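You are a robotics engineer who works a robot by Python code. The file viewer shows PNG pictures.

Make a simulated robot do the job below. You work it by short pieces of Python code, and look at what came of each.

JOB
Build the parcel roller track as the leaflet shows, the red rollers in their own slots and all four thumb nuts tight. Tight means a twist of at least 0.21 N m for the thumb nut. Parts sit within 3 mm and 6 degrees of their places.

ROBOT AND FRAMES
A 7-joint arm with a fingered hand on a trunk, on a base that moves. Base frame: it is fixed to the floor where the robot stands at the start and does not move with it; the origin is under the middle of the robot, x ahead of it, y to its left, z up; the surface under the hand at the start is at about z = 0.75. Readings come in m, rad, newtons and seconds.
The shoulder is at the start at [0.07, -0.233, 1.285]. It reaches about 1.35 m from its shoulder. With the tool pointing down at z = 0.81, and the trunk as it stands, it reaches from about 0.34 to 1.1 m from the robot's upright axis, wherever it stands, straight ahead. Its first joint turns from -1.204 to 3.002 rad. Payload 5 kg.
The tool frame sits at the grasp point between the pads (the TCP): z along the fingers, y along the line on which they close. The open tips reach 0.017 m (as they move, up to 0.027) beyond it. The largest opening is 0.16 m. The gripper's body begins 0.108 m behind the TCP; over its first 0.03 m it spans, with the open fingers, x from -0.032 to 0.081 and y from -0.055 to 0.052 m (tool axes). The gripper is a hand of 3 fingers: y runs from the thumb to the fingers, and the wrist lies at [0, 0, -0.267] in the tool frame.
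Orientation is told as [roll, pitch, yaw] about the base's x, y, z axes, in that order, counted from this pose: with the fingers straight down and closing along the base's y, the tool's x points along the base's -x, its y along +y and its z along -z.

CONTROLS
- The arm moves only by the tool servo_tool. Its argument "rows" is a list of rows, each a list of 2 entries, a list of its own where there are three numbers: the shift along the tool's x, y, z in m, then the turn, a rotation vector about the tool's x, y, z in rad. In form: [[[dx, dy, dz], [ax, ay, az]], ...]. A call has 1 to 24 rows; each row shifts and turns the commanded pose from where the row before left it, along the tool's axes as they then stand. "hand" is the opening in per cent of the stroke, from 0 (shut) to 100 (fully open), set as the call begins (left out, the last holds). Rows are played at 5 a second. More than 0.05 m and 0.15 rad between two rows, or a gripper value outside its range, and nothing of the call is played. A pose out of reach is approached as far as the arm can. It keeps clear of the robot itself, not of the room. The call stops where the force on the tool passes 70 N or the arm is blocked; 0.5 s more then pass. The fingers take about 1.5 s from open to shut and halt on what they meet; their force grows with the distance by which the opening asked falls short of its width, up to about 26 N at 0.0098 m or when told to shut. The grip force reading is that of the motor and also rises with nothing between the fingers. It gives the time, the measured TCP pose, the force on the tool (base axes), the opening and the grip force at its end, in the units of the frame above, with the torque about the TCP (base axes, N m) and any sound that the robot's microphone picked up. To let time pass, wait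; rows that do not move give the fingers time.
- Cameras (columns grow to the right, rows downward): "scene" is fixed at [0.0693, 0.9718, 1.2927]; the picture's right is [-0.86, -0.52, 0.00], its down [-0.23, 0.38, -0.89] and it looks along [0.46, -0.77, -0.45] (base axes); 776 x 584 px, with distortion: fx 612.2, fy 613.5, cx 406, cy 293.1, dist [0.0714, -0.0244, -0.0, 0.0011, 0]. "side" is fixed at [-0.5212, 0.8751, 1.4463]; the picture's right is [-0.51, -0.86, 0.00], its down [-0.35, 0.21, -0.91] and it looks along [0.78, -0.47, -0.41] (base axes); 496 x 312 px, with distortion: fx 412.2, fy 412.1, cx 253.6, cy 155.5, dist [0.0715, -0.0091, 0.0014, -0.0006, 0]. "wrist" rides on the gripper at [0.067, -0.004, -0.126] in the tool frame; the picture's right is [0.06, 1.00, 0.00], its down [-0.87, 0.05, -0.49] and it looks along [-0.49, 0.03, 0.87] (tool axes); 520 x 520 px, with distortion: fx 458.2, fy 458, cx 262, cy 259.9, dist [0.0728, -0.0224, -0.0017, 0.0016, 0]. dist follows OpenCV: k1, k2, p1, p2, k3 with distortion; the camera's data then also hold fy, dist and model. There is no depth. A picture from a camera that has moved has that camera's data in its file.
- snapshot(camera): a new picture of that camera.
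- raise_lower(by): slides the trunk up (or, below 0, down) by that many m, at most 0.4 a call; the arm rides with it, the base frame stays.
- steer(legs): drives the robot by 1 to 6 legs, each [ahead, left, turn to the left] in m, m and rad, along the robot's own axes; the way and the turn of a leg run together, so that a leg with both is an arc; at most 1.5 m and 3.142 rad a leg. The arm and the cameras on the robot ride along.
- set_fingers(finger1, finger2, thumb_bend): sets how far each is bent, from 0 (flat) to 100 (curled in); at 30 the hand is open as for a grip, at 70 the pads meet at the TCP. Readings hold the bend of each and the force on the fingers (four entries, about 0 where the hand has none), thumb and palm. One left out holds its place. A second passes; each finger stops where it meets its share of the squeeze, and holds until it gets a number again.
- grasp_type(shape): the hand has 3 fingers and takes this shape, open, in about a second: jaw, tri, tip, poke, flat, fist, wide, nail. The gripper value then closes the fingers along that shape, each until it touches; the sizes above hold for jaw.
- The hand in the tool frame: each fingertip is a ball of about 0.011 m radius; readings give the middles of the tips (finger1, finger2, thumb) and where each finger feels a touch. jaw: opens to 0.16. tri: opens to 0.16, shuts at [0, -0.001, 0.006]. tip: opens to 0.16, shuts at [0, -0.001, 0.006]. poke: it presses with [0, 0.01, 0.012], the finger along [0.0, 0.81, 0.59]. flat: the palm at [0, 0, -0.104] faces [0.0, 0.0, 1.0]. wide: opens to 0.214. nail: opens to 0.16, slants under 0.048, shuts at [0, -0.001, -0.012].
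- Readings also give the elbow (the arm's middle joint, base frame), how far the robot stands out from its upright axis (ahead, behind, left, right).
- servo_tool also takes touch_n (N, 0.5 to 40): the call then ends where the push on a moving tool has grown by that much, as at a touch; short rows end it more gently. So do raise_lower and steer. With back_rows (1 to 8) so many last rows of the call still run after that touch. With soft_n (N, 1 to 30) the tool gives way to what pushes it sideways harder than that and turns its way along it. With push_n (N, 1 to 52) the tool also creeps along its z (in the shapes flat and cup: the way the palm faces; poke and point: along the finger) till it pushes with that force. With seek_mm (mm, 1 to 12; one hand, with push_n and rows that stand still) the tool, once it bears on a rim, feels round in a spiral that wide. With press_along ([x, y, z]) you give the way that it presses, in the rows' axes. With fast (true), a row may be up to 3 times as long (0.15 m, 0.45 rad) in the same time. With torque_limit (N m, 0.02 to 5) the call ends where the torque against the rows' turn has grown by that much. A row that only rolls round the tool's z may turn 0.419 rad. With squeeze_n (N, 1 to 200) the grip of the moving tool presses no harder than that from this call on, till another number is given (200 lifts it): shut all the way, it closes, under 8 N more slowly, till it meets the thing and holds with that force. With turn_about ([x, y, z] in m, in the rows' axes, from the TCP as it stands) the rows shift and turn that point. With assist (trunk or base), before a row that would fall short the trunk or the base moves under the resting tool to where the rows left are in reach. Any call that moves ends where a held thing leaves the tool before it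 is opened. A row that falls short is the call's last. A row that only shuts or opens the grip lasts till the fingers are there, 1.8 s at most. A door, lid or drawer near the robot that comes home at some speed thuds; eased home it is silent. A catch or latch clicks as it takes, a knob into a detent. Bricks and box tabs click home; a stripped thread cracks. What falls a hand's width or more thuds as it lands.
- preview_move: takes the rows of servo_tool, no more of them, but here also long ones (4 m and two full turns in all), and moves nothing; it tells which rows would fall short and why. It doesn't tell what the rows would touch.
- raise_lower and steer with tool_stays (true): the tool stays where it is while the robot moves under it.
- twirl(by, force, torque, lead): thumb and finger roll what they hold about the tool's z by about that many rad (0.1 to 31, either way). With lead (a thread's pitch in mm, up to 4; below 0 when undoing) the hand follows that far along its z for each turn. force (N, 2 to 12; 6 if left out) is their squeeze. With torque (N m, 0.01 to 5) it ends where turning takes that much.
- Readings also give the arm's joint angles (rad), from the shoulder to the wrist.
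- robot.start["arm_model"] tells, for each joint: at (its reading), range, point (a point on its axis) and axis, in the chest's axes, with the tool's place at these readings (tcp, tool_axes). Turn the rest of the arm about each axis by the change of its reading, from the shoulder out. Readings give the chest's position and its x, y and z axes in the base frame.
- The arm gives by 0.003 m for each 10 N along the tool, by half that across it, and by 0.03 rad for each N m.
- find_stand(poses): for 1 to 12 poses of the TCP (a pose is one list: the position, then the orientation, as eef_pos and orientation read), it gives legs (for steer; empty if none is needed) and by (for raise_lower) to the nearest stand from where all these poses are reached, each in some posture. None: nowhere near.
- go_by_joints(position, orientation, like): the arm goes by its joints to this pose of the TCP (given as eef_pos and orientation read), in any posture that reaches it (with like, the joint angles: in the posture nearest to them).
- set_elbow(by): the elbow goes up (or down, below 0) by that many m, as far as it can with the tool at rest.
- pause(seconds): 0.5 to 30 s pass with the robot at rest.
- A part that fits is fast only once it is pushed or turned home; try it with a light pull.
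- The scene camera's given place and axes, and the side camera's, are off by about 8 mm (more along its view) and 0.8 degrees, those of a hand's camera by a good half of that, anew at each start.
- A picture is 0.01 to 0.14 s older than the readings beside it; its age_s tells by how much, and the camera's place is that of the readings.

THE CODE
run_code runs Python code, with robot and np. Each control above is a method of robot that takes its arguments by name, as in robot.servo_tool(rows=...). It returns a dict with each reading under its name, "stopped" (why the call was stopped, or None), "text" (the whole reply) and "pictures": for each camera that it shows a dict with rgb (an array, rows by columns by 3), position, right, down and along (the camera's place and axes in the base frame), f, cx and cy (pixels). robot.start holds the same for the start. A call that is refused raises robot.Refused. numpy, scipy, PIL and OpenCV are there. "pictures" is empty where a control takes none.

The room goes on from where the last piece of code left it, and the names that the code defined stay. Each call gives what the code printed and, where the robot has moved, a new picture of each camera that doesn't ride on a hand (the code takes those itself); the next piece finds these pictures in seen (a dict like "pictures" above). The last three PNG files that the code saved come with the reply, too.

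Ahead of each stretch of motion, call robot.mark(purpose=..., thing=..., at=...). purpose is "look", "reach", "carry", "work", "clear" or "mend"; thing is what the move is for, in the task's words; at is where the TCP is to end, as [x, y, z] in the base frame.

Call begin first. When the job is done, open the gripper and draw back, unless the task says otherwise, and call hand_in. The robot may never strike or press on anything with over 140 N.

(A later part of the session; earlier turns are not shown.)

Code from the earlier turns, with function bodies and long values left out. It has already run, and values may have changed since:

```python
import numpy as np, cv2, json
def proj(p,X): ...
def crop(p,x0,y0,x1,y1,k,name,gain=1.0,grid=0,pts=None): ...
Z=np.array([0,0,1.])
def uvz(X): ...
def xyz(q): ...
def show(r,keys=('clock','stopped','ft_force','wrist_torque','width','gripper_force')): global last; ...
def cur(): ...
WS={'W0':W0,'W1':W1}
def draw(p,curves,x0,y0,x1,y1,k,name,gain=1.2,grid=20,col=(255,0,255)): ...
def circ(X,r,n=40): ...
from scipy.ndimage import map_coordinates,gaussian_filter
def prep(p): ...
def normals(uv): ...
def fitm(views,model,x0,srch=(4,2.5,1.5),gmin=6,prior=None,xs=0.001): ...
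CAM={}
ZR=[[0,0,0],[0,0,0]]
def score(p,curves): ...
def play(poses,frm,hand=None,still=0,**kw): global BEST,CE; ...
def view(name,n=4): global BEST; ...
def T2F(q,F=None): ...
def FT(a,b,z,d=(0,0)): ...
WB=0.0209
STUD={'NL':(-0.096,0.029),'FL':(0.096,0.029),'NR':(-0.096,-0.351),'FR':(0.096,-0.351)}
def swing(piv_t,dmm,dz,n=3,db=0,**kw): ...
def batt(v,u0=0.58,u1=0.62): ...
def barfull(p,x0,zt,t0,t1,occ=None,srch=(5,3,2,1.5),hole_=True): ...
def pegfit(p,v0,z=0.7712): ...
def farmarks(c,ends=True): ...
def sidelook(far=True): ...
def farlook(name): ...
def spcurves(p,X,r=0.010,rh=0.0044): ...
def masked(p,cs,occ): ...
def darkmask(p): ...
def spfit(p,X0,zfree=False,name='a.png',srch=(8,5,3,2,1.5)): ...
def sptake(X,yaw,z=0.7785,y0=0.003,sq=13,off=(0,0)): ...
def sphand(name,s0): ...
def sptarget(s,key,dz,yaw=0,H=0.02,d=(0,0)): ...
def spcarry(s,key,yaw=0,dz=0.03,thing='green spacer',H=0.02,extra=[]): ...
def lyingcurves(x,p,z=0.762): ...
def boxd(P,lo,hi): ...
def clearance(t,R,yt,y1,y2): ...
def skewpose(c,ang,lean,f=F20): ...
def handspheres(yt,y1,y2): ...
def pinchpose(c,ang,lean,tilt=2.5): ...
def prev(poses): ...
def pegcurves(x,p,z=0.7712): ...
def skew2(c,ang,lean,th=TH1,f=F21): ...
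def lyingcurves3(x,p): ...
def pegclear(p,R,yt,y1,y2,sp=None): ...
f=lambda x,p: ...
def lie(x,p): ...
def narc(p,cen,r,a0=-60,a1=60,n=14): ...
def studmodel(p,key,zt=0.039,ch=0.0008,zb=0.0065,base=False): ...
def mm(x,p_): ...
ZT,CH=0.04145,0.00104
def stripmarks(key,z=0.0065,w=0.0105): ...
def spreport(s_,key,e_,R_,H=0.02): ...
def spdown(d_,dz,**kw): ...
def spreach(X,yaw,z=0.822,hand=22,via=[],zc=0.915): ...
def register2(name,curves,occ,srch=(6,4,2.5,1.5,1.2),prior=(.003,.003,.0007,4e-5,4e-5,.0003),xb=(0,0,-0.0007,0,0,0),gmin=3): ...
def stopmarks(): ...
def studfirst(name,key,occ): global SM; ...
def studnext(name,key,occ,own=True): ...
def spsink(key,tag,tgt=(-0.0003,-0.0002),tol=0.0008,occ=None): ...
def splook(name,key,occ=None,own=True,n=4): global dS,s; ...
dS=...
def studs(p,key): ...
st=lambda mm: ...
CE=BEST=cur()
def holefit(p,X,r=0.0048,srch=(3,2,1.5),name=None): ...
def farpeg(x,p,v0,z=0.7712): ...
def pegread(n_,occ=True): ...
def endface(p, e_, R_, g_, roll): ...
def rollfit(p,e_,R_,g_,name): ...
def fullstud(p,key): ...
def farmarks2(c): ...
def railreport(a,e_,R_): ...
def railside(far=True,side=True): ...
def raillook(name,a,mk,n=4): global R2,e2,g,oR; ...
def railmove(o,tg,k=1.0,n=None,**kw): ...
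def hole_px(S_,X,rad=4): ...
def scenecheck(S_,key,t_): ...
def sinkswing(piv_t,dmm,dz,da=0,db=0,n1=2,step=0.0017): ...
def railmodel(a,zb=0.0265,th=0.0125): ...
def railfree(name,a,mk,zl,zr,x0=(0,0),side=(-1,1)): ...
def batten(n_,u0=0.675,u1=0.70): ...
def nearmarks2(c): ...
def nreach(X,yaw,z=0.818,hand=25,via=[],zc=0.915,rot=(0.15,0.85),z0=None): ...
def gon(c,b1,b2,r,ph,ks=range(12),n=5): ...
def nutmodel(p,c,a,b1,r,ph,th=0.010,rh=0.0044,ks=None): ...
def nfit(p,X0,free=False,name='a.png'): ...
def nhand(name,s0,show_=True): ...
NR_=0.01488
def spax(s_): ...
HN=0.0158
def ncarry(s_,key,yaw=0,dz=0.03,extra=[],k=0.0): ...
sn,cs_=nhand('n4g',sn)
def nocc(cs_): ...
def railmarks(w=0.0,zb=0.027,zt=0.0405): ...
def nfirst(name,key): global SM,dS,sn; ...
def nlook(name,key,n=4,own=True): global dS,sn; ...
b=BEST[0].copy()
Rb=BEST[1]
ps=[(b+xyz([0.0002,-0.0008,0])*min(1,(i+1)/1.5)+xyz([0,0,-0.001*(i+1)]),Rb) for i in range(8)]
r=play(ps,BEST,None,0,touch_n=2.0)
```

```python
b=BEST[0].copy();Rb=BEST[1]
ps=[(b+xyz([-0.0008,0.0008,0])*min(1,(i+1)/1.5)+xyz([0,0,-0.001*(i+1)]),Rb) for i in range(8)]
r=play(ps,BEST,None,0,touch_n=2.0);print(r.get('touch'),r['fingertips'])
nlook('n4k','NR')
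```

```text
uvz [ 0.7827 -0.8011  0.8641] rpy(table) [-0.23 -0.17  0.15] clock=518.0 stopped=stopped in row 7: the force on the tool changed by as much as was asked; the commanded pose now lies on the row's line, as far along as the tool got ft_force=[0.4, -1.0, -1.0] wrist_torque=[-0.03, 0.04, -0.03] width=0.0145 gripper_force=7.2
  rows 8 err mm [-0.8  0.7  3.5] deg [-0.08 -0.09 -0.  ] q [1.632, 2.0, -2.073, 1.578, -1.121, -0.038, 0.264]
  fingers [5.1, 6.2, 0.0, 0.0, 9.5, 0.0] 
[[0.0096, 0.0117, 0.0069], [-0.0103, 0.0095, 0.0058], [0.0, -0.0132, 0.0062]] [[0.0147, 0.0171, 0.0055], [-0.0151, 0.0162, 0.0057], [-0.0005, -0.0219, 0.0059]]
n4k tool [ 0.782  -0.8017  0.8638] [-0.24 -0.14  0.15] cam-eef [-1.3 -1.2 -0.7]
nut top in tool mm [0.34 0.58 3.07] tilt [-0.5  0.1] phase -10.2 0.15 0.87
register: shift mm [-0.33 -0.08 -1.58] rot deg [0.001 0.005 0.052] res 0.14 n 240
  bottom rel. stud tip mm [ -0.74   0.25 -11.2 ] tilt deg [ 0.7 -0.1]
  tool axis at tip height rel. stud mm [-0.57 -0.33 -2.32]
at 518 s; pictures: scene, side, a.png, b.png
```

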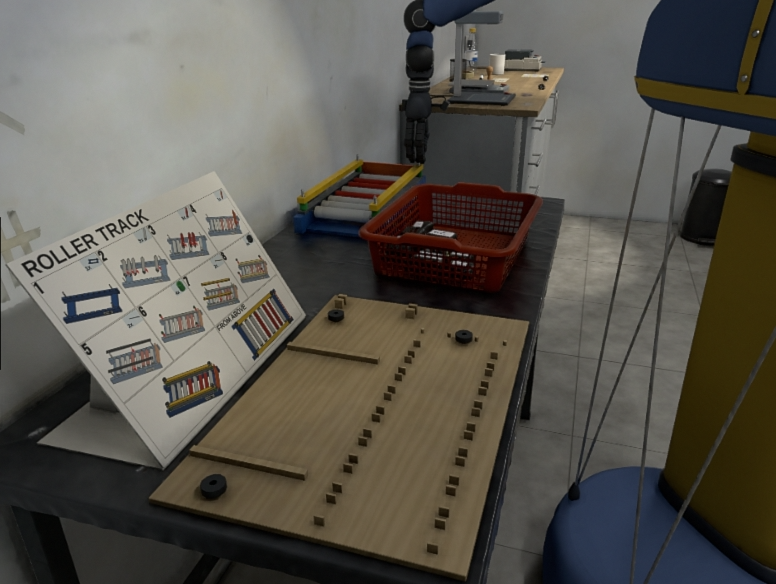

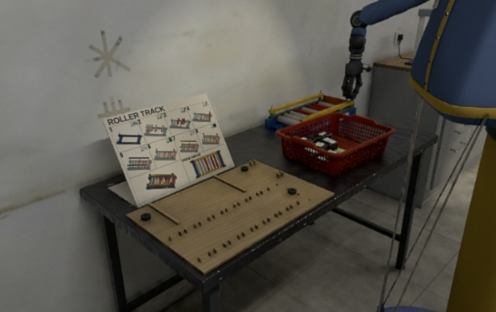

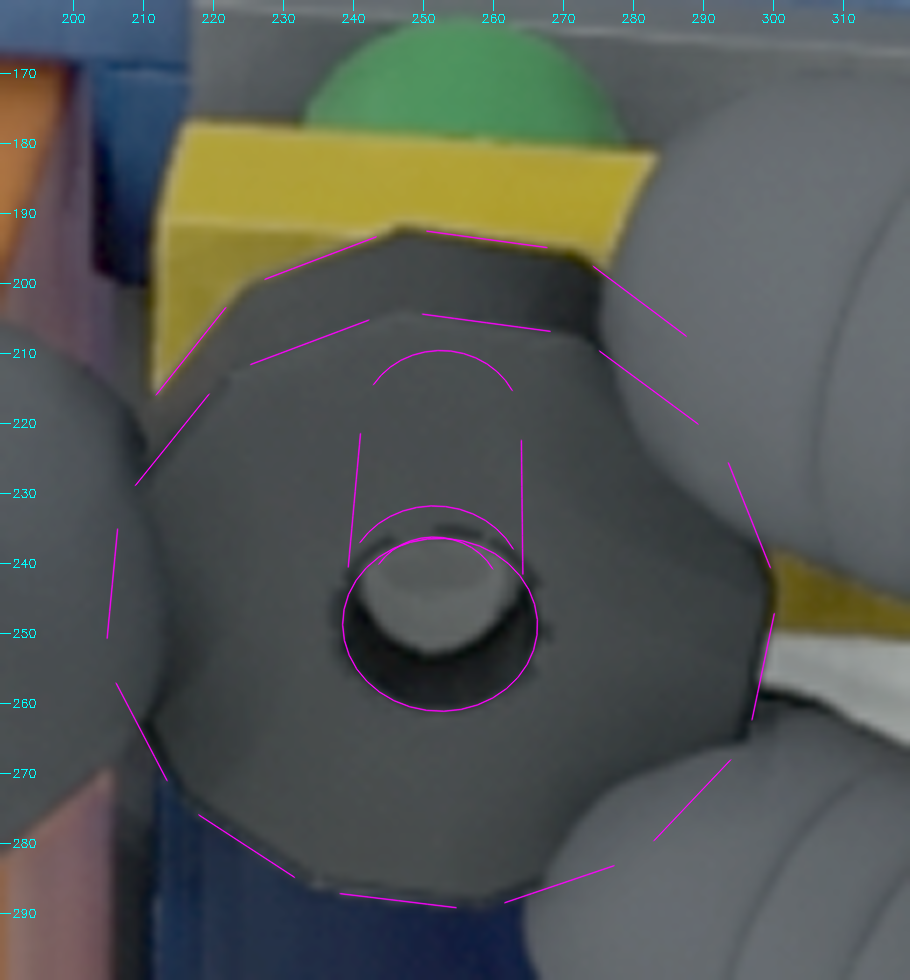

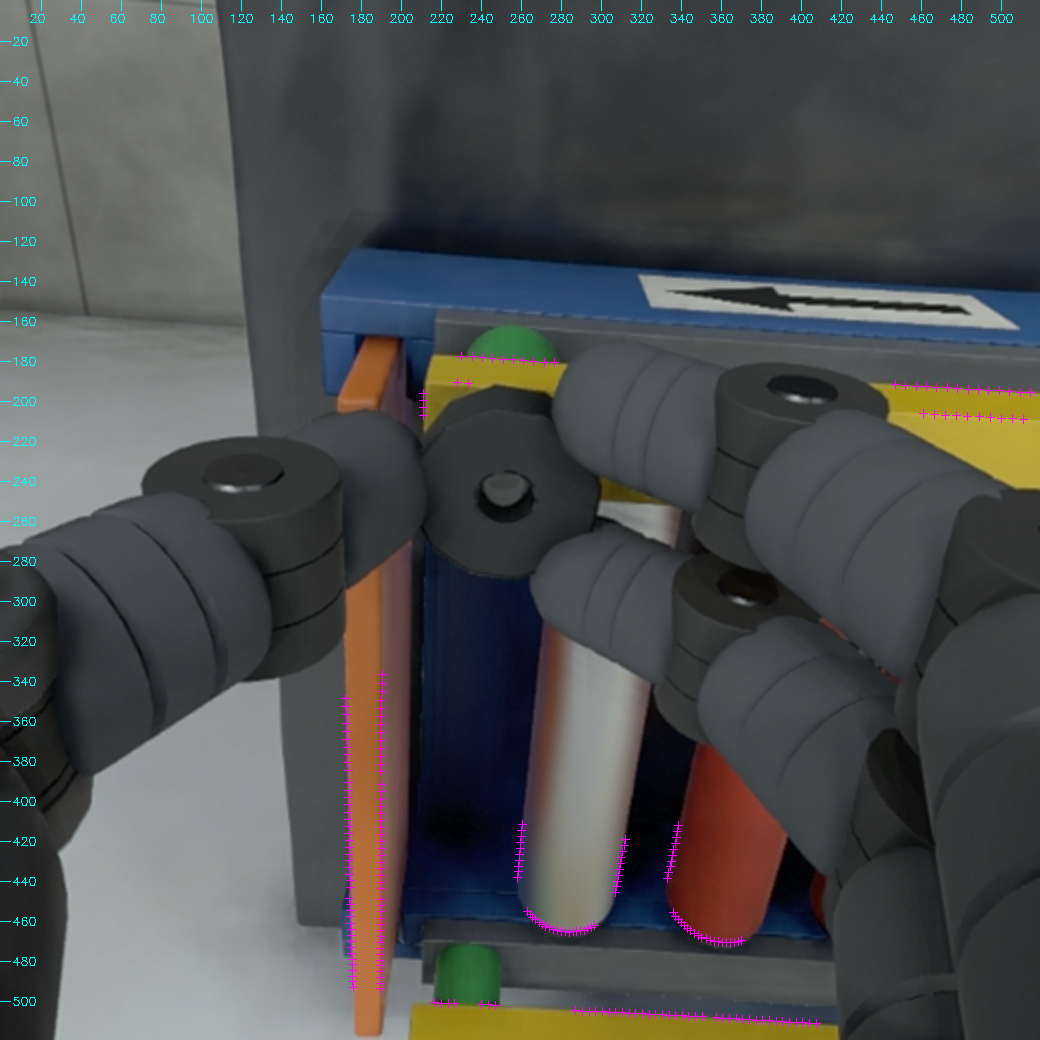

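```python
robot.mark(purpose='work',thing='black thumb nut',at=list(FT(*STUD['NR'],0.0405+0.019)))
def tipfit(name,sn_,z0=None):
    """stud tip in the nut's hole: depth under the nut's top"""
    p=CAM[name];e,R=WS[name]['tool'];a=R@spax(sn_);c=e+R@sn_[:3];b1=R@np.array([1.,0,0]);b1-=a*(b1@a);b1/=np.linalg.norm(b1);b2=np.cross(a,b1)
    t=np.radians(np.linspace(125,235,16))[:,None]
    f=lambda x,p:[c+a*x[0]+b2*x[1]+0.0037*(b1*np.cos(t)+b2*np.sin(t))]
    im=prep(p).mean(2);best=[]
    for d in np.arange(-0.008,0.009,0.0002):
        uv=proj(p,f([d,0],p)[0]);nr=normals(uv);nr*=np.sign(nr[:,1:].mean());g=lambda P:map_coordinates(im,[P[:,1],P[:,0]],order=1)
        best.append(((g(uv-nr*1.5)-g(uv+nr*1.5)).mean(),d))
    d=max(best)[1];x,er,fr=fitm(p,f,[d,0],(1.5,1.2),gmin=3,prior=[.002,.0005]);print('  stud tip below nut top mm',round(x[0]*1000,2),round(x[1]*1000,2));return x[0],[proj(p,f(x,p)[0])]
d0,_=tipfit('n4k',sn)
r=robot.servo_tool(rows=[[[0,0,0],[0,0,0.2]]]+[[[0,0,0],[0,0,0.41]]]*5+[[[0,0,0],[0,0,0.25]]],push_n=2.5,torque_limit=0.15);show(r);CE=BEST=cur();print(r['text'])
p=view('n4l',4);sn,cs_=nhand('n4l',sn);d1,ct=tipfit('n4l',sn);draw(p,cs_+ct,190,160,320,300,7,'a.png',1.7,10);crop(p,0,0,520,520,2,'b.png',1.3)
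```

```text
stud tip below nut top mm 4.82 -0.28
uvz [ 0.7815 -0.8004  0.8594] rpy(table) [  -0.29   -0.11 -143.14] clock=520.5 stopped=None ft_force=[-0.3, -0.1, 1.3] wrist_torque=[-0.02, 0.02, 0.05] width=0.0145 gripper_force=6.5
clock: 520.5
eef_pos: [0.956, -0.5809, 0.8594]
orientation: [-0.005, -0.002, -2.247]
ft_force: [-0.3, -0.1, 1.3]
wrist_torque: [-0.02, 0.02, 0.05]
width: 0.0145
gripper_force: 6.5
shape: tip
bend: [67.0, 67.0, 66.0]
finger forces: [6.1, 6.4, 0.1, 0.0, 10.2, 0.1]
fingertips: [[0.0147, 0.0167, 0.0048], [-0.0151, 0.0162, 0.0057], [0.0004, -0.0223, 0.0066]]
touch: [[0.0088, 0.0119, 0.0056], [-0.0103, 0.0094, 0.0065], [0.0002, -0.013, 0.006]]
joint angles: [1.874, 2.056, -2.138, 1.543, -1.271, -0.136, 2.693]
elbow: [0.5818, -0.7469, 1.3573]
joints allow a turn about the tool's z of: [0.349, -5.934]
trunk travel left (down, up): [-0.836, 0.104]
robot x, y, heading: [0.0685, -0.1865, 0.941]
stands out: [0.295, 0.28, 0.28, 1.034]
chest position: [0.0763, -0.1922, 1.4447]
chest axes: [[0.5894, 0.8078, 0.0], [-0.8078, 0.5894, 0.0069], [0.0056, -0.0041, 1.0]]
n4l tool [ 0.7808 -0.8003  0.8596] [  -0.3    -0.09 -143.12] cam-eef [-1.5  0.2  0.3]
nut top in tool mm [0.5  0.4  1.92] tilt [3.1 0.1] phase -11.9 0.29 0.91
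  stud tip below nut top mm 2.67 0.07
at 521 s; pictures: scene, side, a.png, b.png
```

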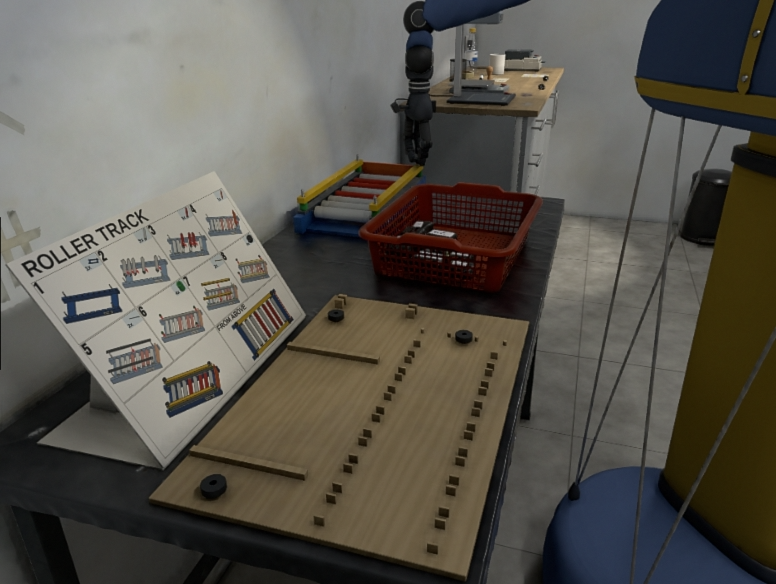

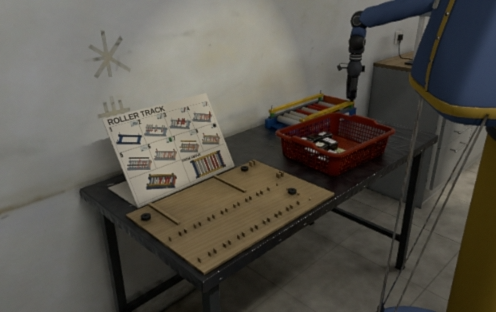

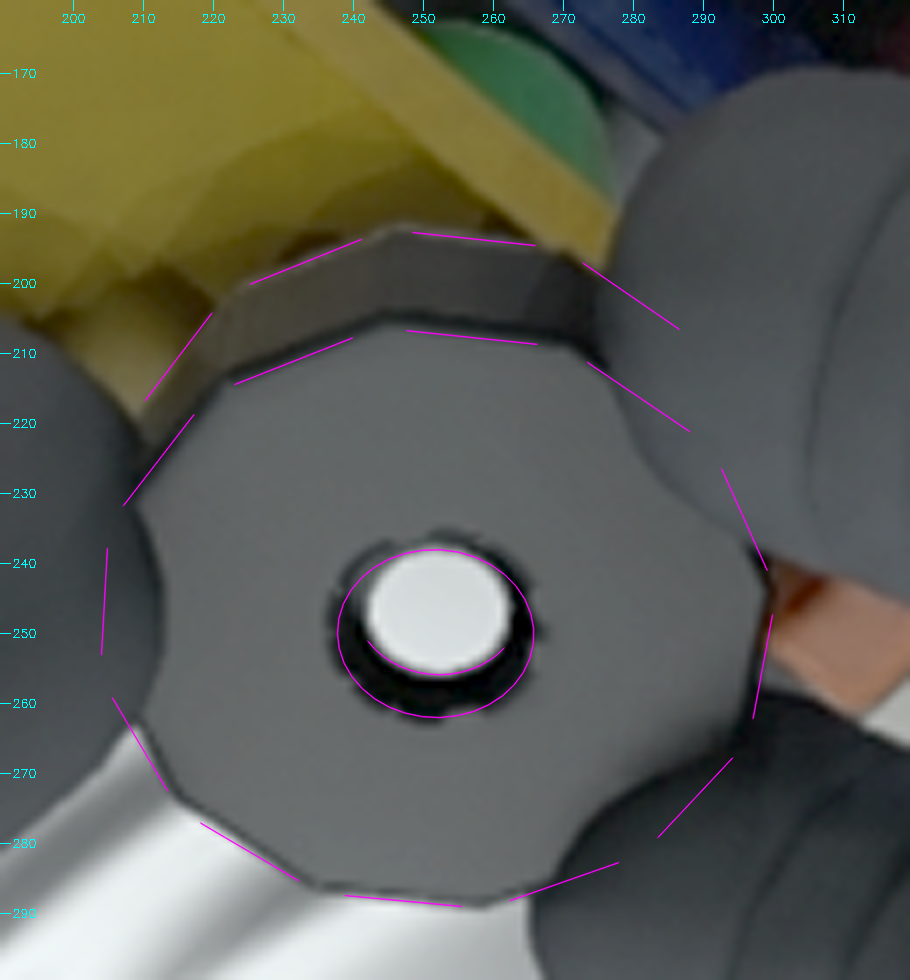

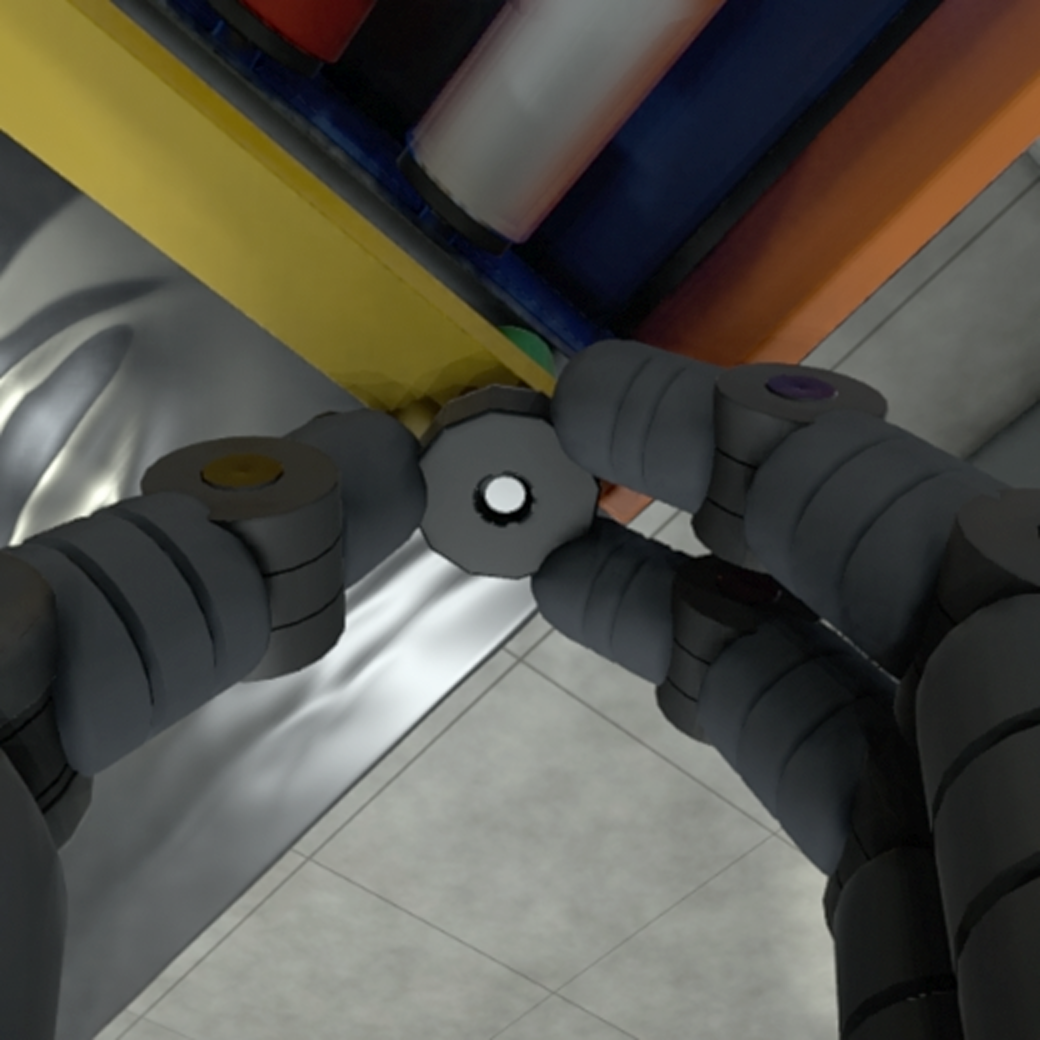

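```python
t0=last['clock']
r=robot.twirl(by=6.28,force=6,torque=0.15,lead=1.25);show(r);CE=BEST=cur();print(r['text'])
p=view('n4m',4);sn,cs_=nhand('n4m',[0,0,0.003,0,0,0]);d1,ct=tipfit('n4m',sn);draw(p,cs_+ct,190,160,320,300,7,'a.png',1.7,10);crop(p,0,0,520,520,2,'b.png',1.3)
```

```text
uvz [ 0.7819 -0.8     0.8624] rpy(table) [  -0.23    0.29 -146.64] clock=560.4 stopped=None ft_force=[0.1, 0.5, 0.7] wrist_torque=[0.02, 0.0, 0.01] width=0.0221 gripper_force=0.1
clock: 560.4
eef_pos: [0.9563, -0.5804, 0.8624]
orientation: [-0.004, 0.005, -2.308]
ft_force: [0.1, 0.5, 0.7]
mean force: [0.54, 0.79, 0.11]
wrist_torque: [0.02, 0.0, 0.01]
width: 0.0221
gripper_force: 0.1
shape: tip
bend: [66.0, 65.0, 63.0]
finger forces: [1.1, 0.3, 0.0, 0.1, 0.6, 0.0]
fingertips: [[0.0145, 0.0189, 0.0059], [-0.0146, 0.02, 0.0063], [-0.0003, -0.0255, 0.0051]]
touch: [[0.007, 0.013, 0.0056], [-0.0098, 0.0113, 0.006], [0.0017, -0.0139, 0.0064]]
joint angles: [0.915, 1.902, -1.761, 1.62, -0.738, 0.162, 3.018]
elbow: [0.6642, -0.6863, 1.5324]
trunk travel left (down, up): [-0.839, 0.101]
robot x, y, heading: [0.0685, -0.1865, 0.941]
stands out: [0.296, 0.28, 0.28, 1.023]
chest position: [0.0771, -0.1919, 1.4448]
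chest axes: [[0.5894, 0.8078, -0.0005], [-0.8078, 0.5894, 0.0072], [0.0061, -0.0038, 1.0]]
fingers rolled: 6.283
strokes: 5
n4m tool [ 0.7812 -0.7997  0.8626] [  -0.27    0.29 -146.69] cam-eef [-1.4  0.5  0.3]
nut top in tool mm [-0.05  0.53  3.25] tilt [3.7 1.7] phase 8.4 0.35 0.99
  stud tip below nut top mm 2.29 0.12
at 560 s; pictures: scene, side, a.png, b.png
```

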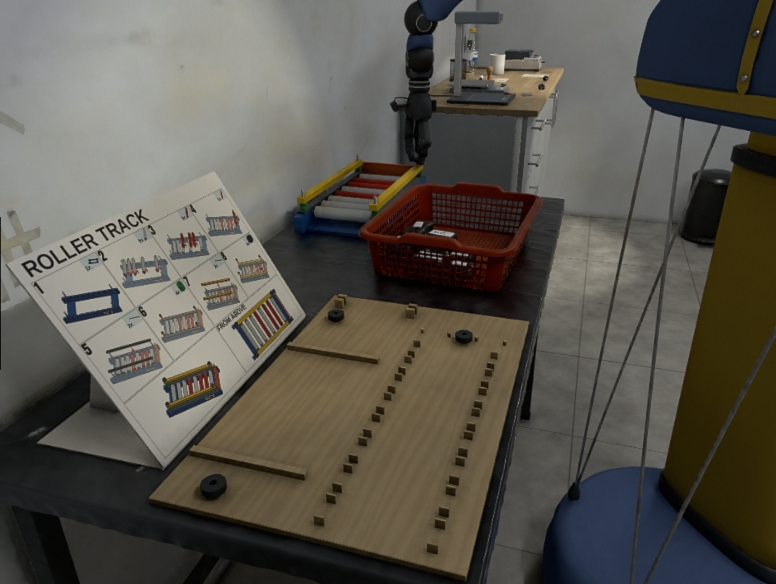

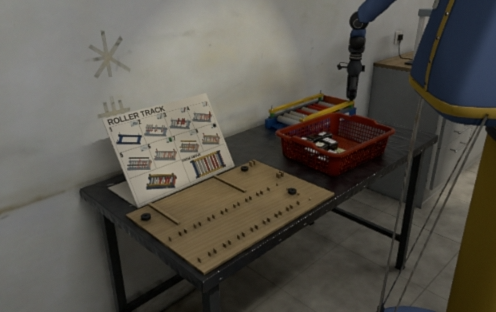

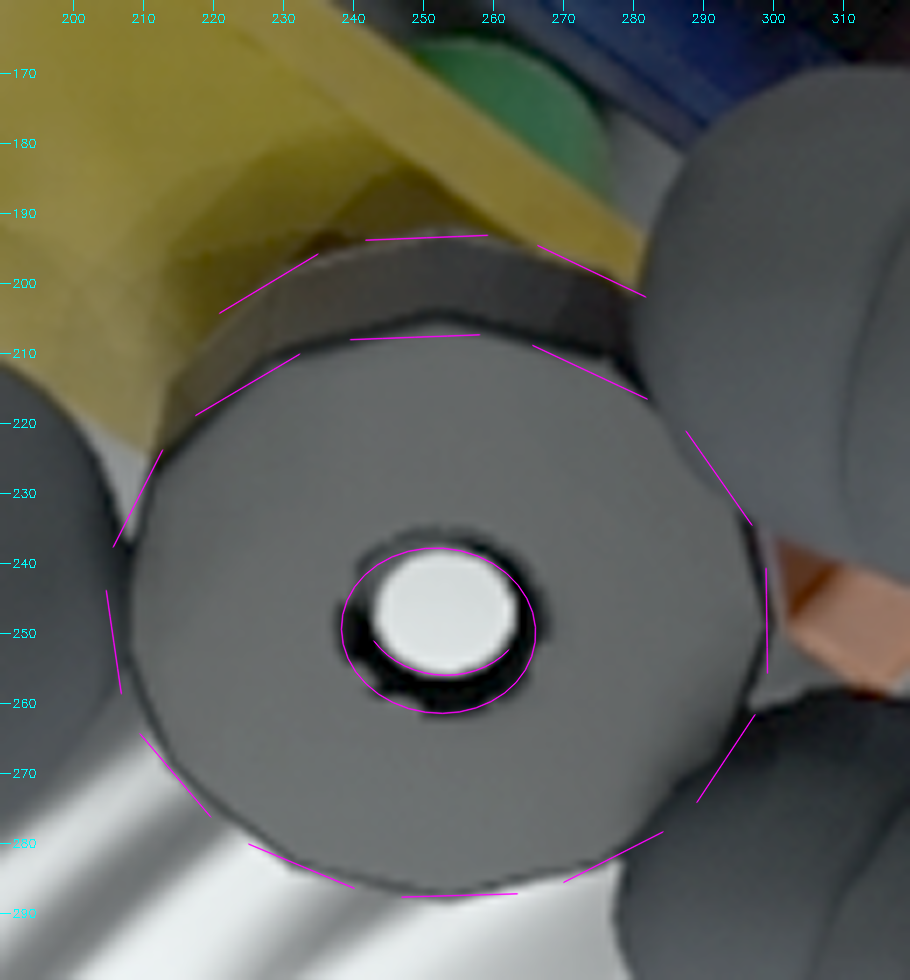

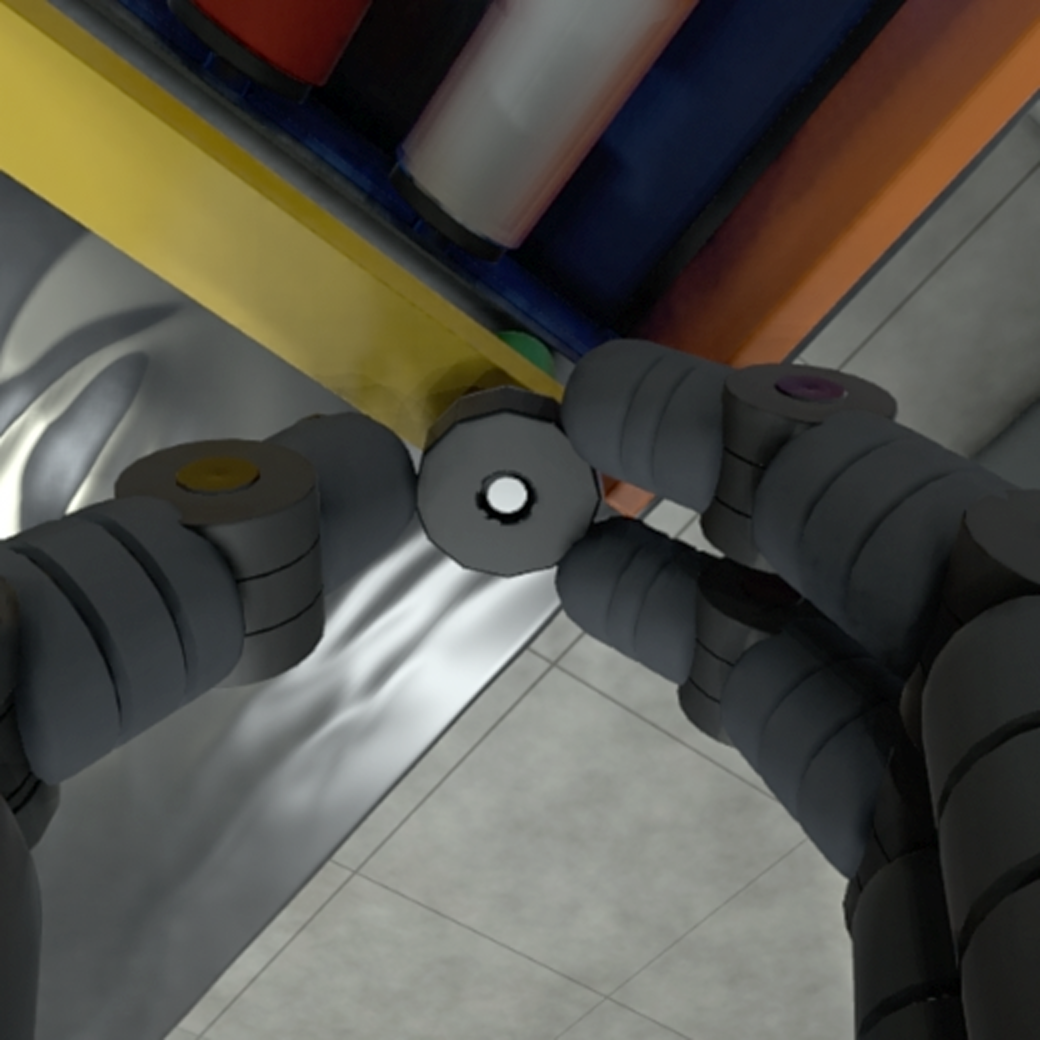

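```python
def railmarks2(c,zb=0.027,zt=0.0405):
    o=[]
    for a in(-0.096,0.096):
        sg=np.sign(T2F(uvz(c['position']))[0]-a)
        for s_,z_ in((1,zt),(-1,zt),(sg,zb)):
            for b0 in np.arange(-0.36,0.03,0.04):o.append(np.linspace(FT(a+s_*WB/2,b0,z_),FT(a+s_*WB/2,b0+0.036,z_),20))
    return o
def nstate(name,key,ph=None):
    p=CAM[name];e,R=WS[name]['tool']
    # stud's top face and the nut, fitted as coaxial upright bodies
    S_=FT(*STUD[key],0.06);t0=(S_-e)@R
    def ms(x,p):return [circ(S_+np.array([x[0],x[1],0]),x[2],30)]
    best=max((score(p,ms([a,b,0.0032],p)),a,b) for a in np.arange(-3,3.1,0.25)*1e-3 for b in np.arange(-3,3.1,0.25)*1e-3)
    xs,er,fr=fitm(p,ms,[best[1],best[2],0.0032],(1.5,1.2),gmin=4,prior=[.01,.01,.0003]);C=S_+[xs[0],xs[1],0]
    bx=R[:,0]
    mn=lambda x,p,ks=None:nutmodel(p,C+[0,0,x[0]]+R[:,1]*x[2],-Z,bx,NR_,x[1]*100,0.0097,0.0044,ks)[0]
    b_=max((score(p,mn([h,f_,0],p,[])[:-1]),h,f_) for h in np.arange(-6,6.1,0.4)*1e-3 for f_ in np.radians(np.arange(-15,15,2.))/100)
    ks=nutmodel(p,C+[0,0,b_[1]],-Z,bx,NR_,b_[2]*100)[1]
    x,er2,fr2=fitm(p,lambda x,p:mn(x,p,ks),[b_[1],b_[2],0],(2,1.5,1.2),gmin=3,prior=[.003,.01,.0005])
    cs=[proj(p,k) for k in mn(x,p,ks)+ms(xs,p)]
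    c_,e2,R2,pts=register2(name,railmarks2(p)+stopmarks()+[circ(S_,xs[2],30)],nocc(cs)&~(cv2.circle(np.zeros((520,520),np.uint8),tuple(int(a) for a in proj(p,C).round()),15,1,-1)>0),prior=(.003,.003,.002,4e-5,4e-5,.0003),xb=(0,0,0,0,0,0))
    print(f'  nut top over stud tip {x[0]*1000:.2f} mm, phase {np.degrees(x[1]*100):.1f}, side {x[2]*1000:.2f}, stud r {xs[2]*1000:.2f}, res {er:.2f} {er2:.2f}; TCP rel. stud tip',np.round(uvz(e2-S_)*1000,2))
    draw(p,cs,190,170,320,310,7,'a.png',1.5,10);draw(c_,[[k] for k in pts],0,0,520,520,2,'b.png',1.3)
    return x[0],uvz(e2-S_)
nstate('n4l','NR');nstate('n4m','NR');
```

```text
register: shift mm [ 0.65 -0.9  -1.66] rot deg [0.003 0.003 0.113] res 0.2 n 190
  nut top over stud tip 1.82 mm, phase -13.0, side -0.23, stud r 3.20, res 0.05 0.49; TCP rel. stud tip [-0.85  0.29  3.42]
register: shift mm [ 1.61  0.69 -0.68] rot deg [ 0.     0.002 -0.044] res 0.25 n 202
  nut top over stud tip 1.37 mm, phase -3.7, side -0.01, stud r 3.24, res 0.08 0.40; TCP rel. stud tip [0.58 2.43 7.39]
at 560 s; pictures: a.png, b.png
```

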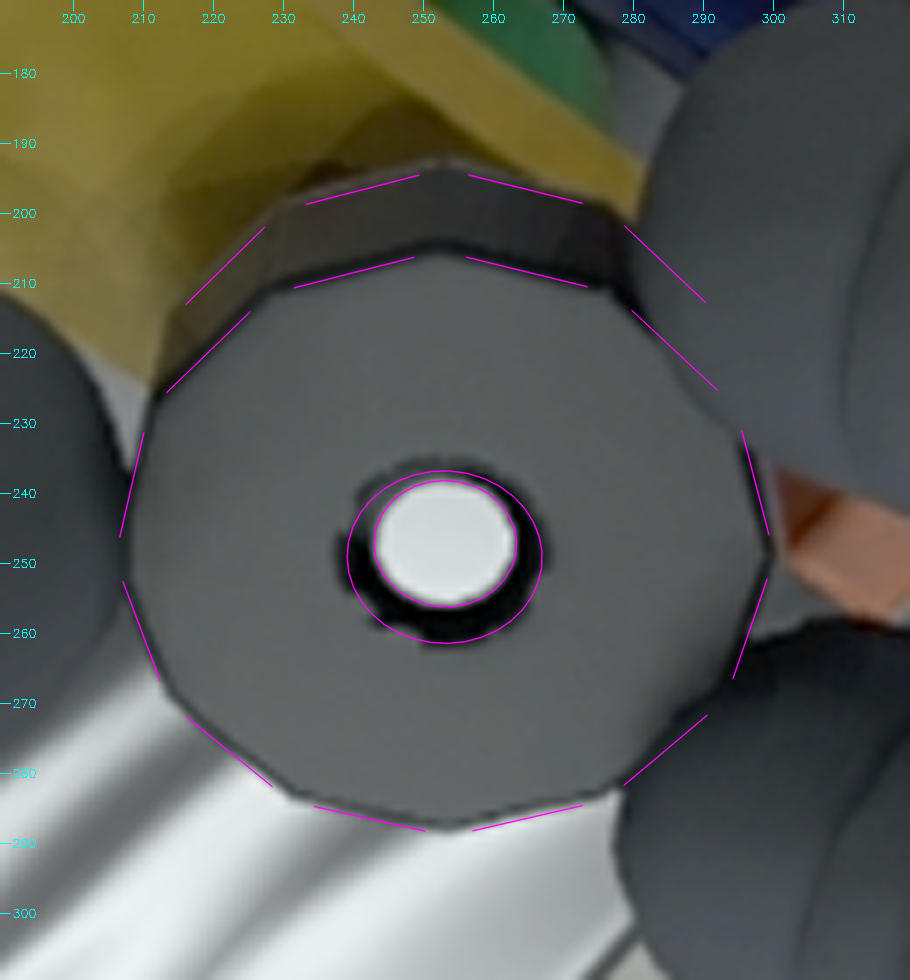

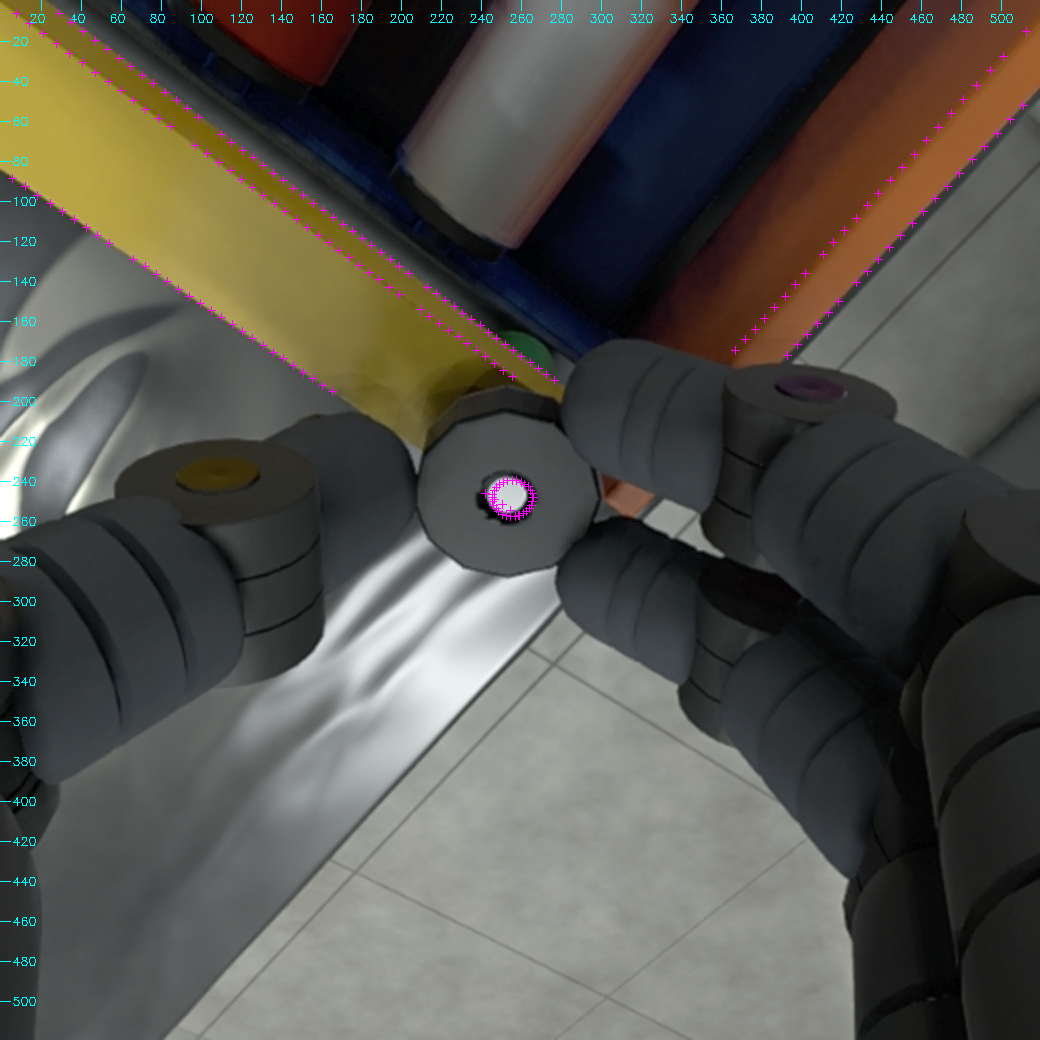

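```python
def rollrows(a,first=0.25,lastr=0.25,dz=0.0):
    n=int(np.ceil((abs(a)-first-lastr)/0.415));m=(abs(a)-first-lastr)/max(n,1)
    st=[first]+[m]*n+[lastr];return [[[0,0,dz*q/abs(a)],[0,0,float(np.sign(a)*q)]] for q in st]
def sv(rows,**kw):
    global CE,BEST
    r=robot.servo_tool(rows=rows,**kw);show(r);CE=BEST=cur()
    print('   q',r['joint angles'],'fingers',r['finger forces'],[np.round(f[1]*1000,1) for f in r['fingertips']],[l for l in r['text'].split('\n') if l.split(':')[0] not in r and not l.startswith('stopped')] or '',r.get('sound',''));return r
e_,R_=cur();d_=(xyz([0.0003,-0.001,-0.0022]))@R_
sv([[list(d_),[0,0,0]]]+rollrows(-5.0),hand=21)
p=view('n4n',2);crop(p,0,0,520,520,2,'c.png',1.3)
```

```text
uvz [ 0.7839 -0.8005  0.86  ] rpy(table) [ -0.29  -0.06 139.67] clock=563.9 stopped=None ft_force=[1.6, -0.2, -0.6] wrist_torque=[-0.01, -0.02, -0.01] width=0.0339 gripper_force=0.0
   q [0.087, 1.913, -1.323, 1.646, -0.328, 0.262, -1.754] fingers [0.1, 0.1, 0.0, 0.0, 0.1, 0.1] [np.float64(27.9), np.float64(27.9), np.float64(-28.5)]  
n4n tool [ 0.7835 -0.8004  0.8605] [ -0.28   0.   139.73] cam-eef [-0.7  0.3  0.9]
at 564 s; pictures: scene, side, c.png
```

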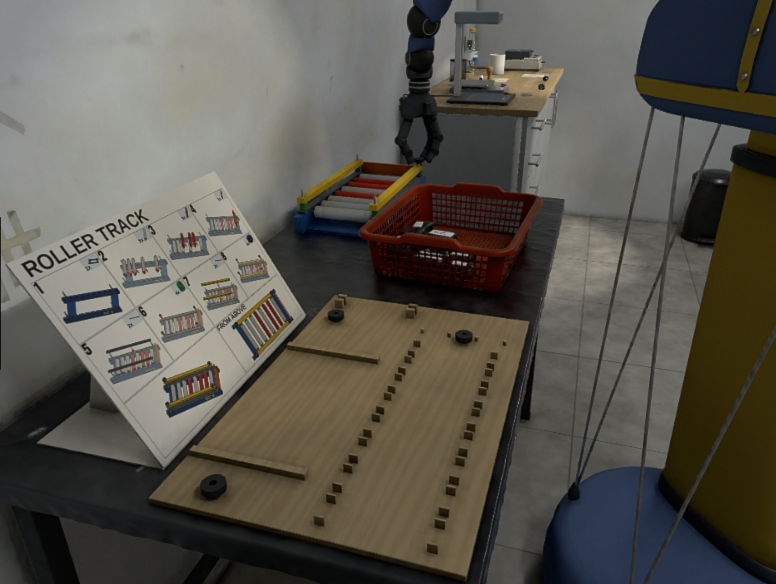

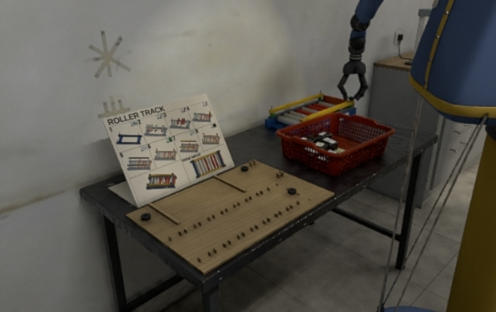

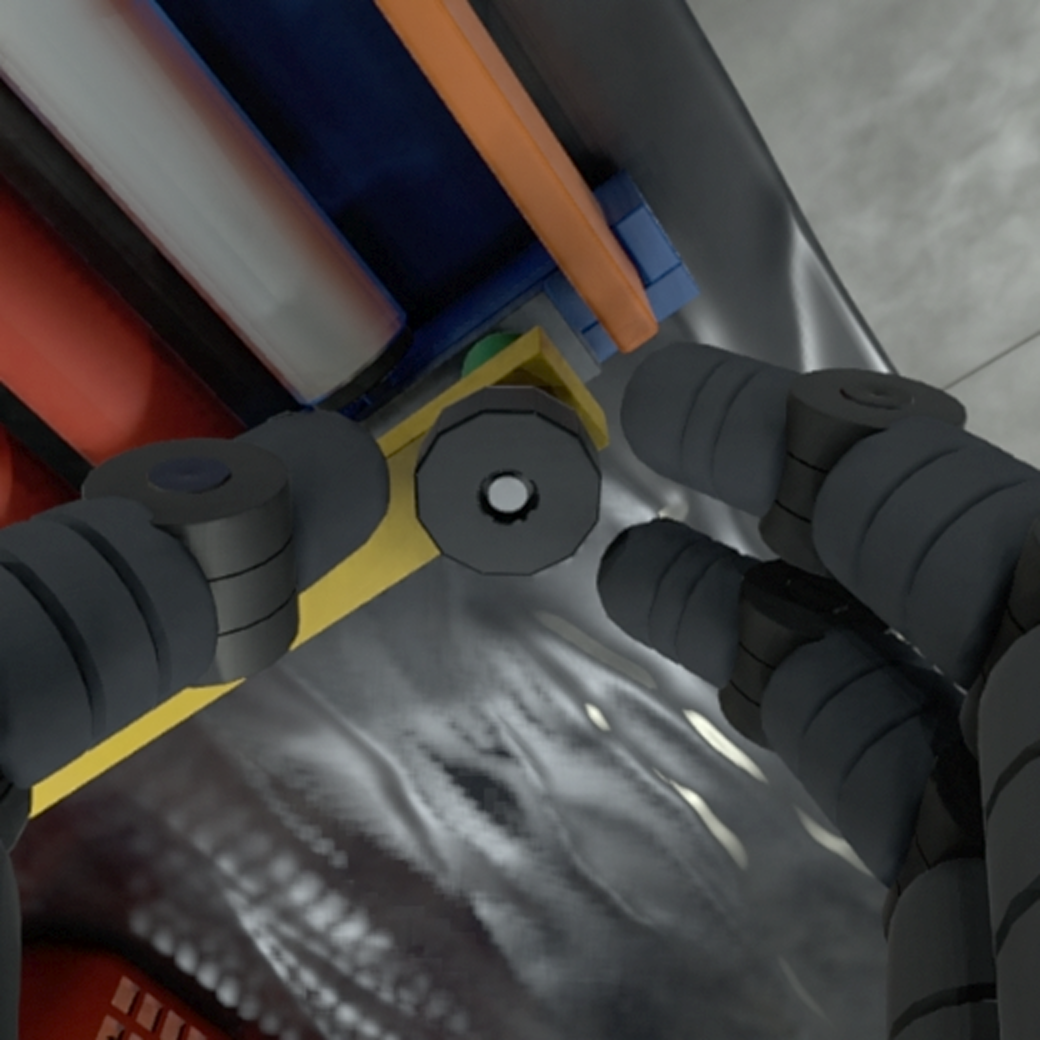

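```python
def nst(name,z0=0.004,pic='a.png'):
    p=CAM[name];e,R=WS[name]['tool'];bx=R[:,0];up=-Z@R
    mn=lambda x,p,ks=None:nutmodel(p,e+R@x[:3],-Z,bx,0.01478,x[3]*100,0.0097,0.0046,ks)[0]
    x0=np.array([0,0,z0,0.])
    cand=[(score(p,[circ(e+R@np.array([a,b,z0]),0.0144,48)]),a,b) for a in np.arange(-4,4.1,0.4)*1e-3 for b in np.arange(-4,4.1,0.4)*1e-3];x0[:2]=max(cand)[1:]
    x0[3]=max((score(p,mn(np.r_[x0[:3],f_],p,[])[:-1]),f_) for f_ in np.radians(np.arange(-15,15,1.5))/100)[1]
    ks=nutmodel(p,e+R@x0[:3],-Z,bx,NR_,x0[3]*100)[1]
    x,er,fr=fitm(p,lambda x,p:mn(x,p,ks),x0,(2.5,1.8,1.2),gmin=3,prior=[.01,.01,.01,.01]);C=e+R@x[:3]
    ms=lambda y,p:[circ(C+[0,0,-y[0]]+R[:,1]*y[1],0.0032,30)]
    h=max((score(p,ms([h,0],p)),h) for h in np.arange(-7,6,0.2)*1e-3)[1];y,er2,_=fitm(p,ms,[h,0],(1.5,1.2),gmin=3,prior=[.003,.001])
    print(f'  {name}: nut top in tool {np.round(x[:3]*1000,2)} phase {np.degrees(x[3]*100):.1f} res {er:.2f}; top over stud tip {y[0]*1000:.2f} side {y[1]*1000:.2f} res {er2:.2f}')
    if pic:draw(p,[proj(p,k) for k in mn(x,p,ks)+ms(y,p)],190,170,320,310,7,pic,1.6,10)
    return x,y[0]
nst('n4l');nst('n4m');nst('n4n',pic='b.png')
sv([ZR]*1,hand=0,squeeze_n=8)
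sv(rollrows(4.9),torque_limit=0.14)
p=view('n4o',4);nst('n4o');crop(p,0,0,520,520,2,'c.png',1.3)
```

```text
n4l: nut top in tool [-0.7   0.21  4.54] phase -10.5 res 0.30; top over stud tip 1.69 side 0.32 res 0.10
  n4m: nut top in tool [-0.68  0.66  5.18] phase -10.9 res 0.37; top over stud tip 0.96 side 0.16 res 0.08
  n4n: nut top in tool [-0.57  0.95  4.76] phase 12.2 res 0.38; top over stud tip 1.40 side -0.06 res 0.09
uvz [ 0.7836 -0.8009  0.86  ] rpy(table) [ -0.11   0.   139.5 ] clock=565.0 stopped=None ft_force=[-0.3, -0.5, 0.3] wrist_torque=[-0.02, 0.04, -0.01] width=0.0187 gripper_force=3.4
   q [0.089, 1.913, -1.323, 1.646, -0.33, 0.264, -1.751] fingers [1.3, 0.4, 0.0, 0.0, 0.8, 0.0] [np.float64(17.9), np.float64(20.3), np.float64(-25.1)]  
uvz [ 0.7823 -0.8016  0.8585] rpy(table) [  -0.06    0.29 -141.31] clock=568.2 stopped=None ft_force=[-2.5, 0.3, 0.7] wrist_torque=[0.04, 0.01, 0.02] width=0.0191 gripper_force=8.2
   q [0.906, 1.892, -1.772, 1.611, -0.719, 0.162, 2.927] fingers [4.1, 2.7, 0.1, 0.0, 7.1, 0.0] [np.float64(16.1), np.float64(17.0), np.float64(-22.6)]  
n4o tool [ 0.7822 -0.802   0.859 ] [  -0.1     0.28 -141.29] cam-eef [-0.3 -0.7  1.1]
  n4o: nut top in tool [-1.04 -0.34  5.17] phase 7.3 res 0.34; top over stud tip 0.11 side 0.28 res 0.10
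at 568 s; pictures: scene, side, b.png, a.png, c.png
```

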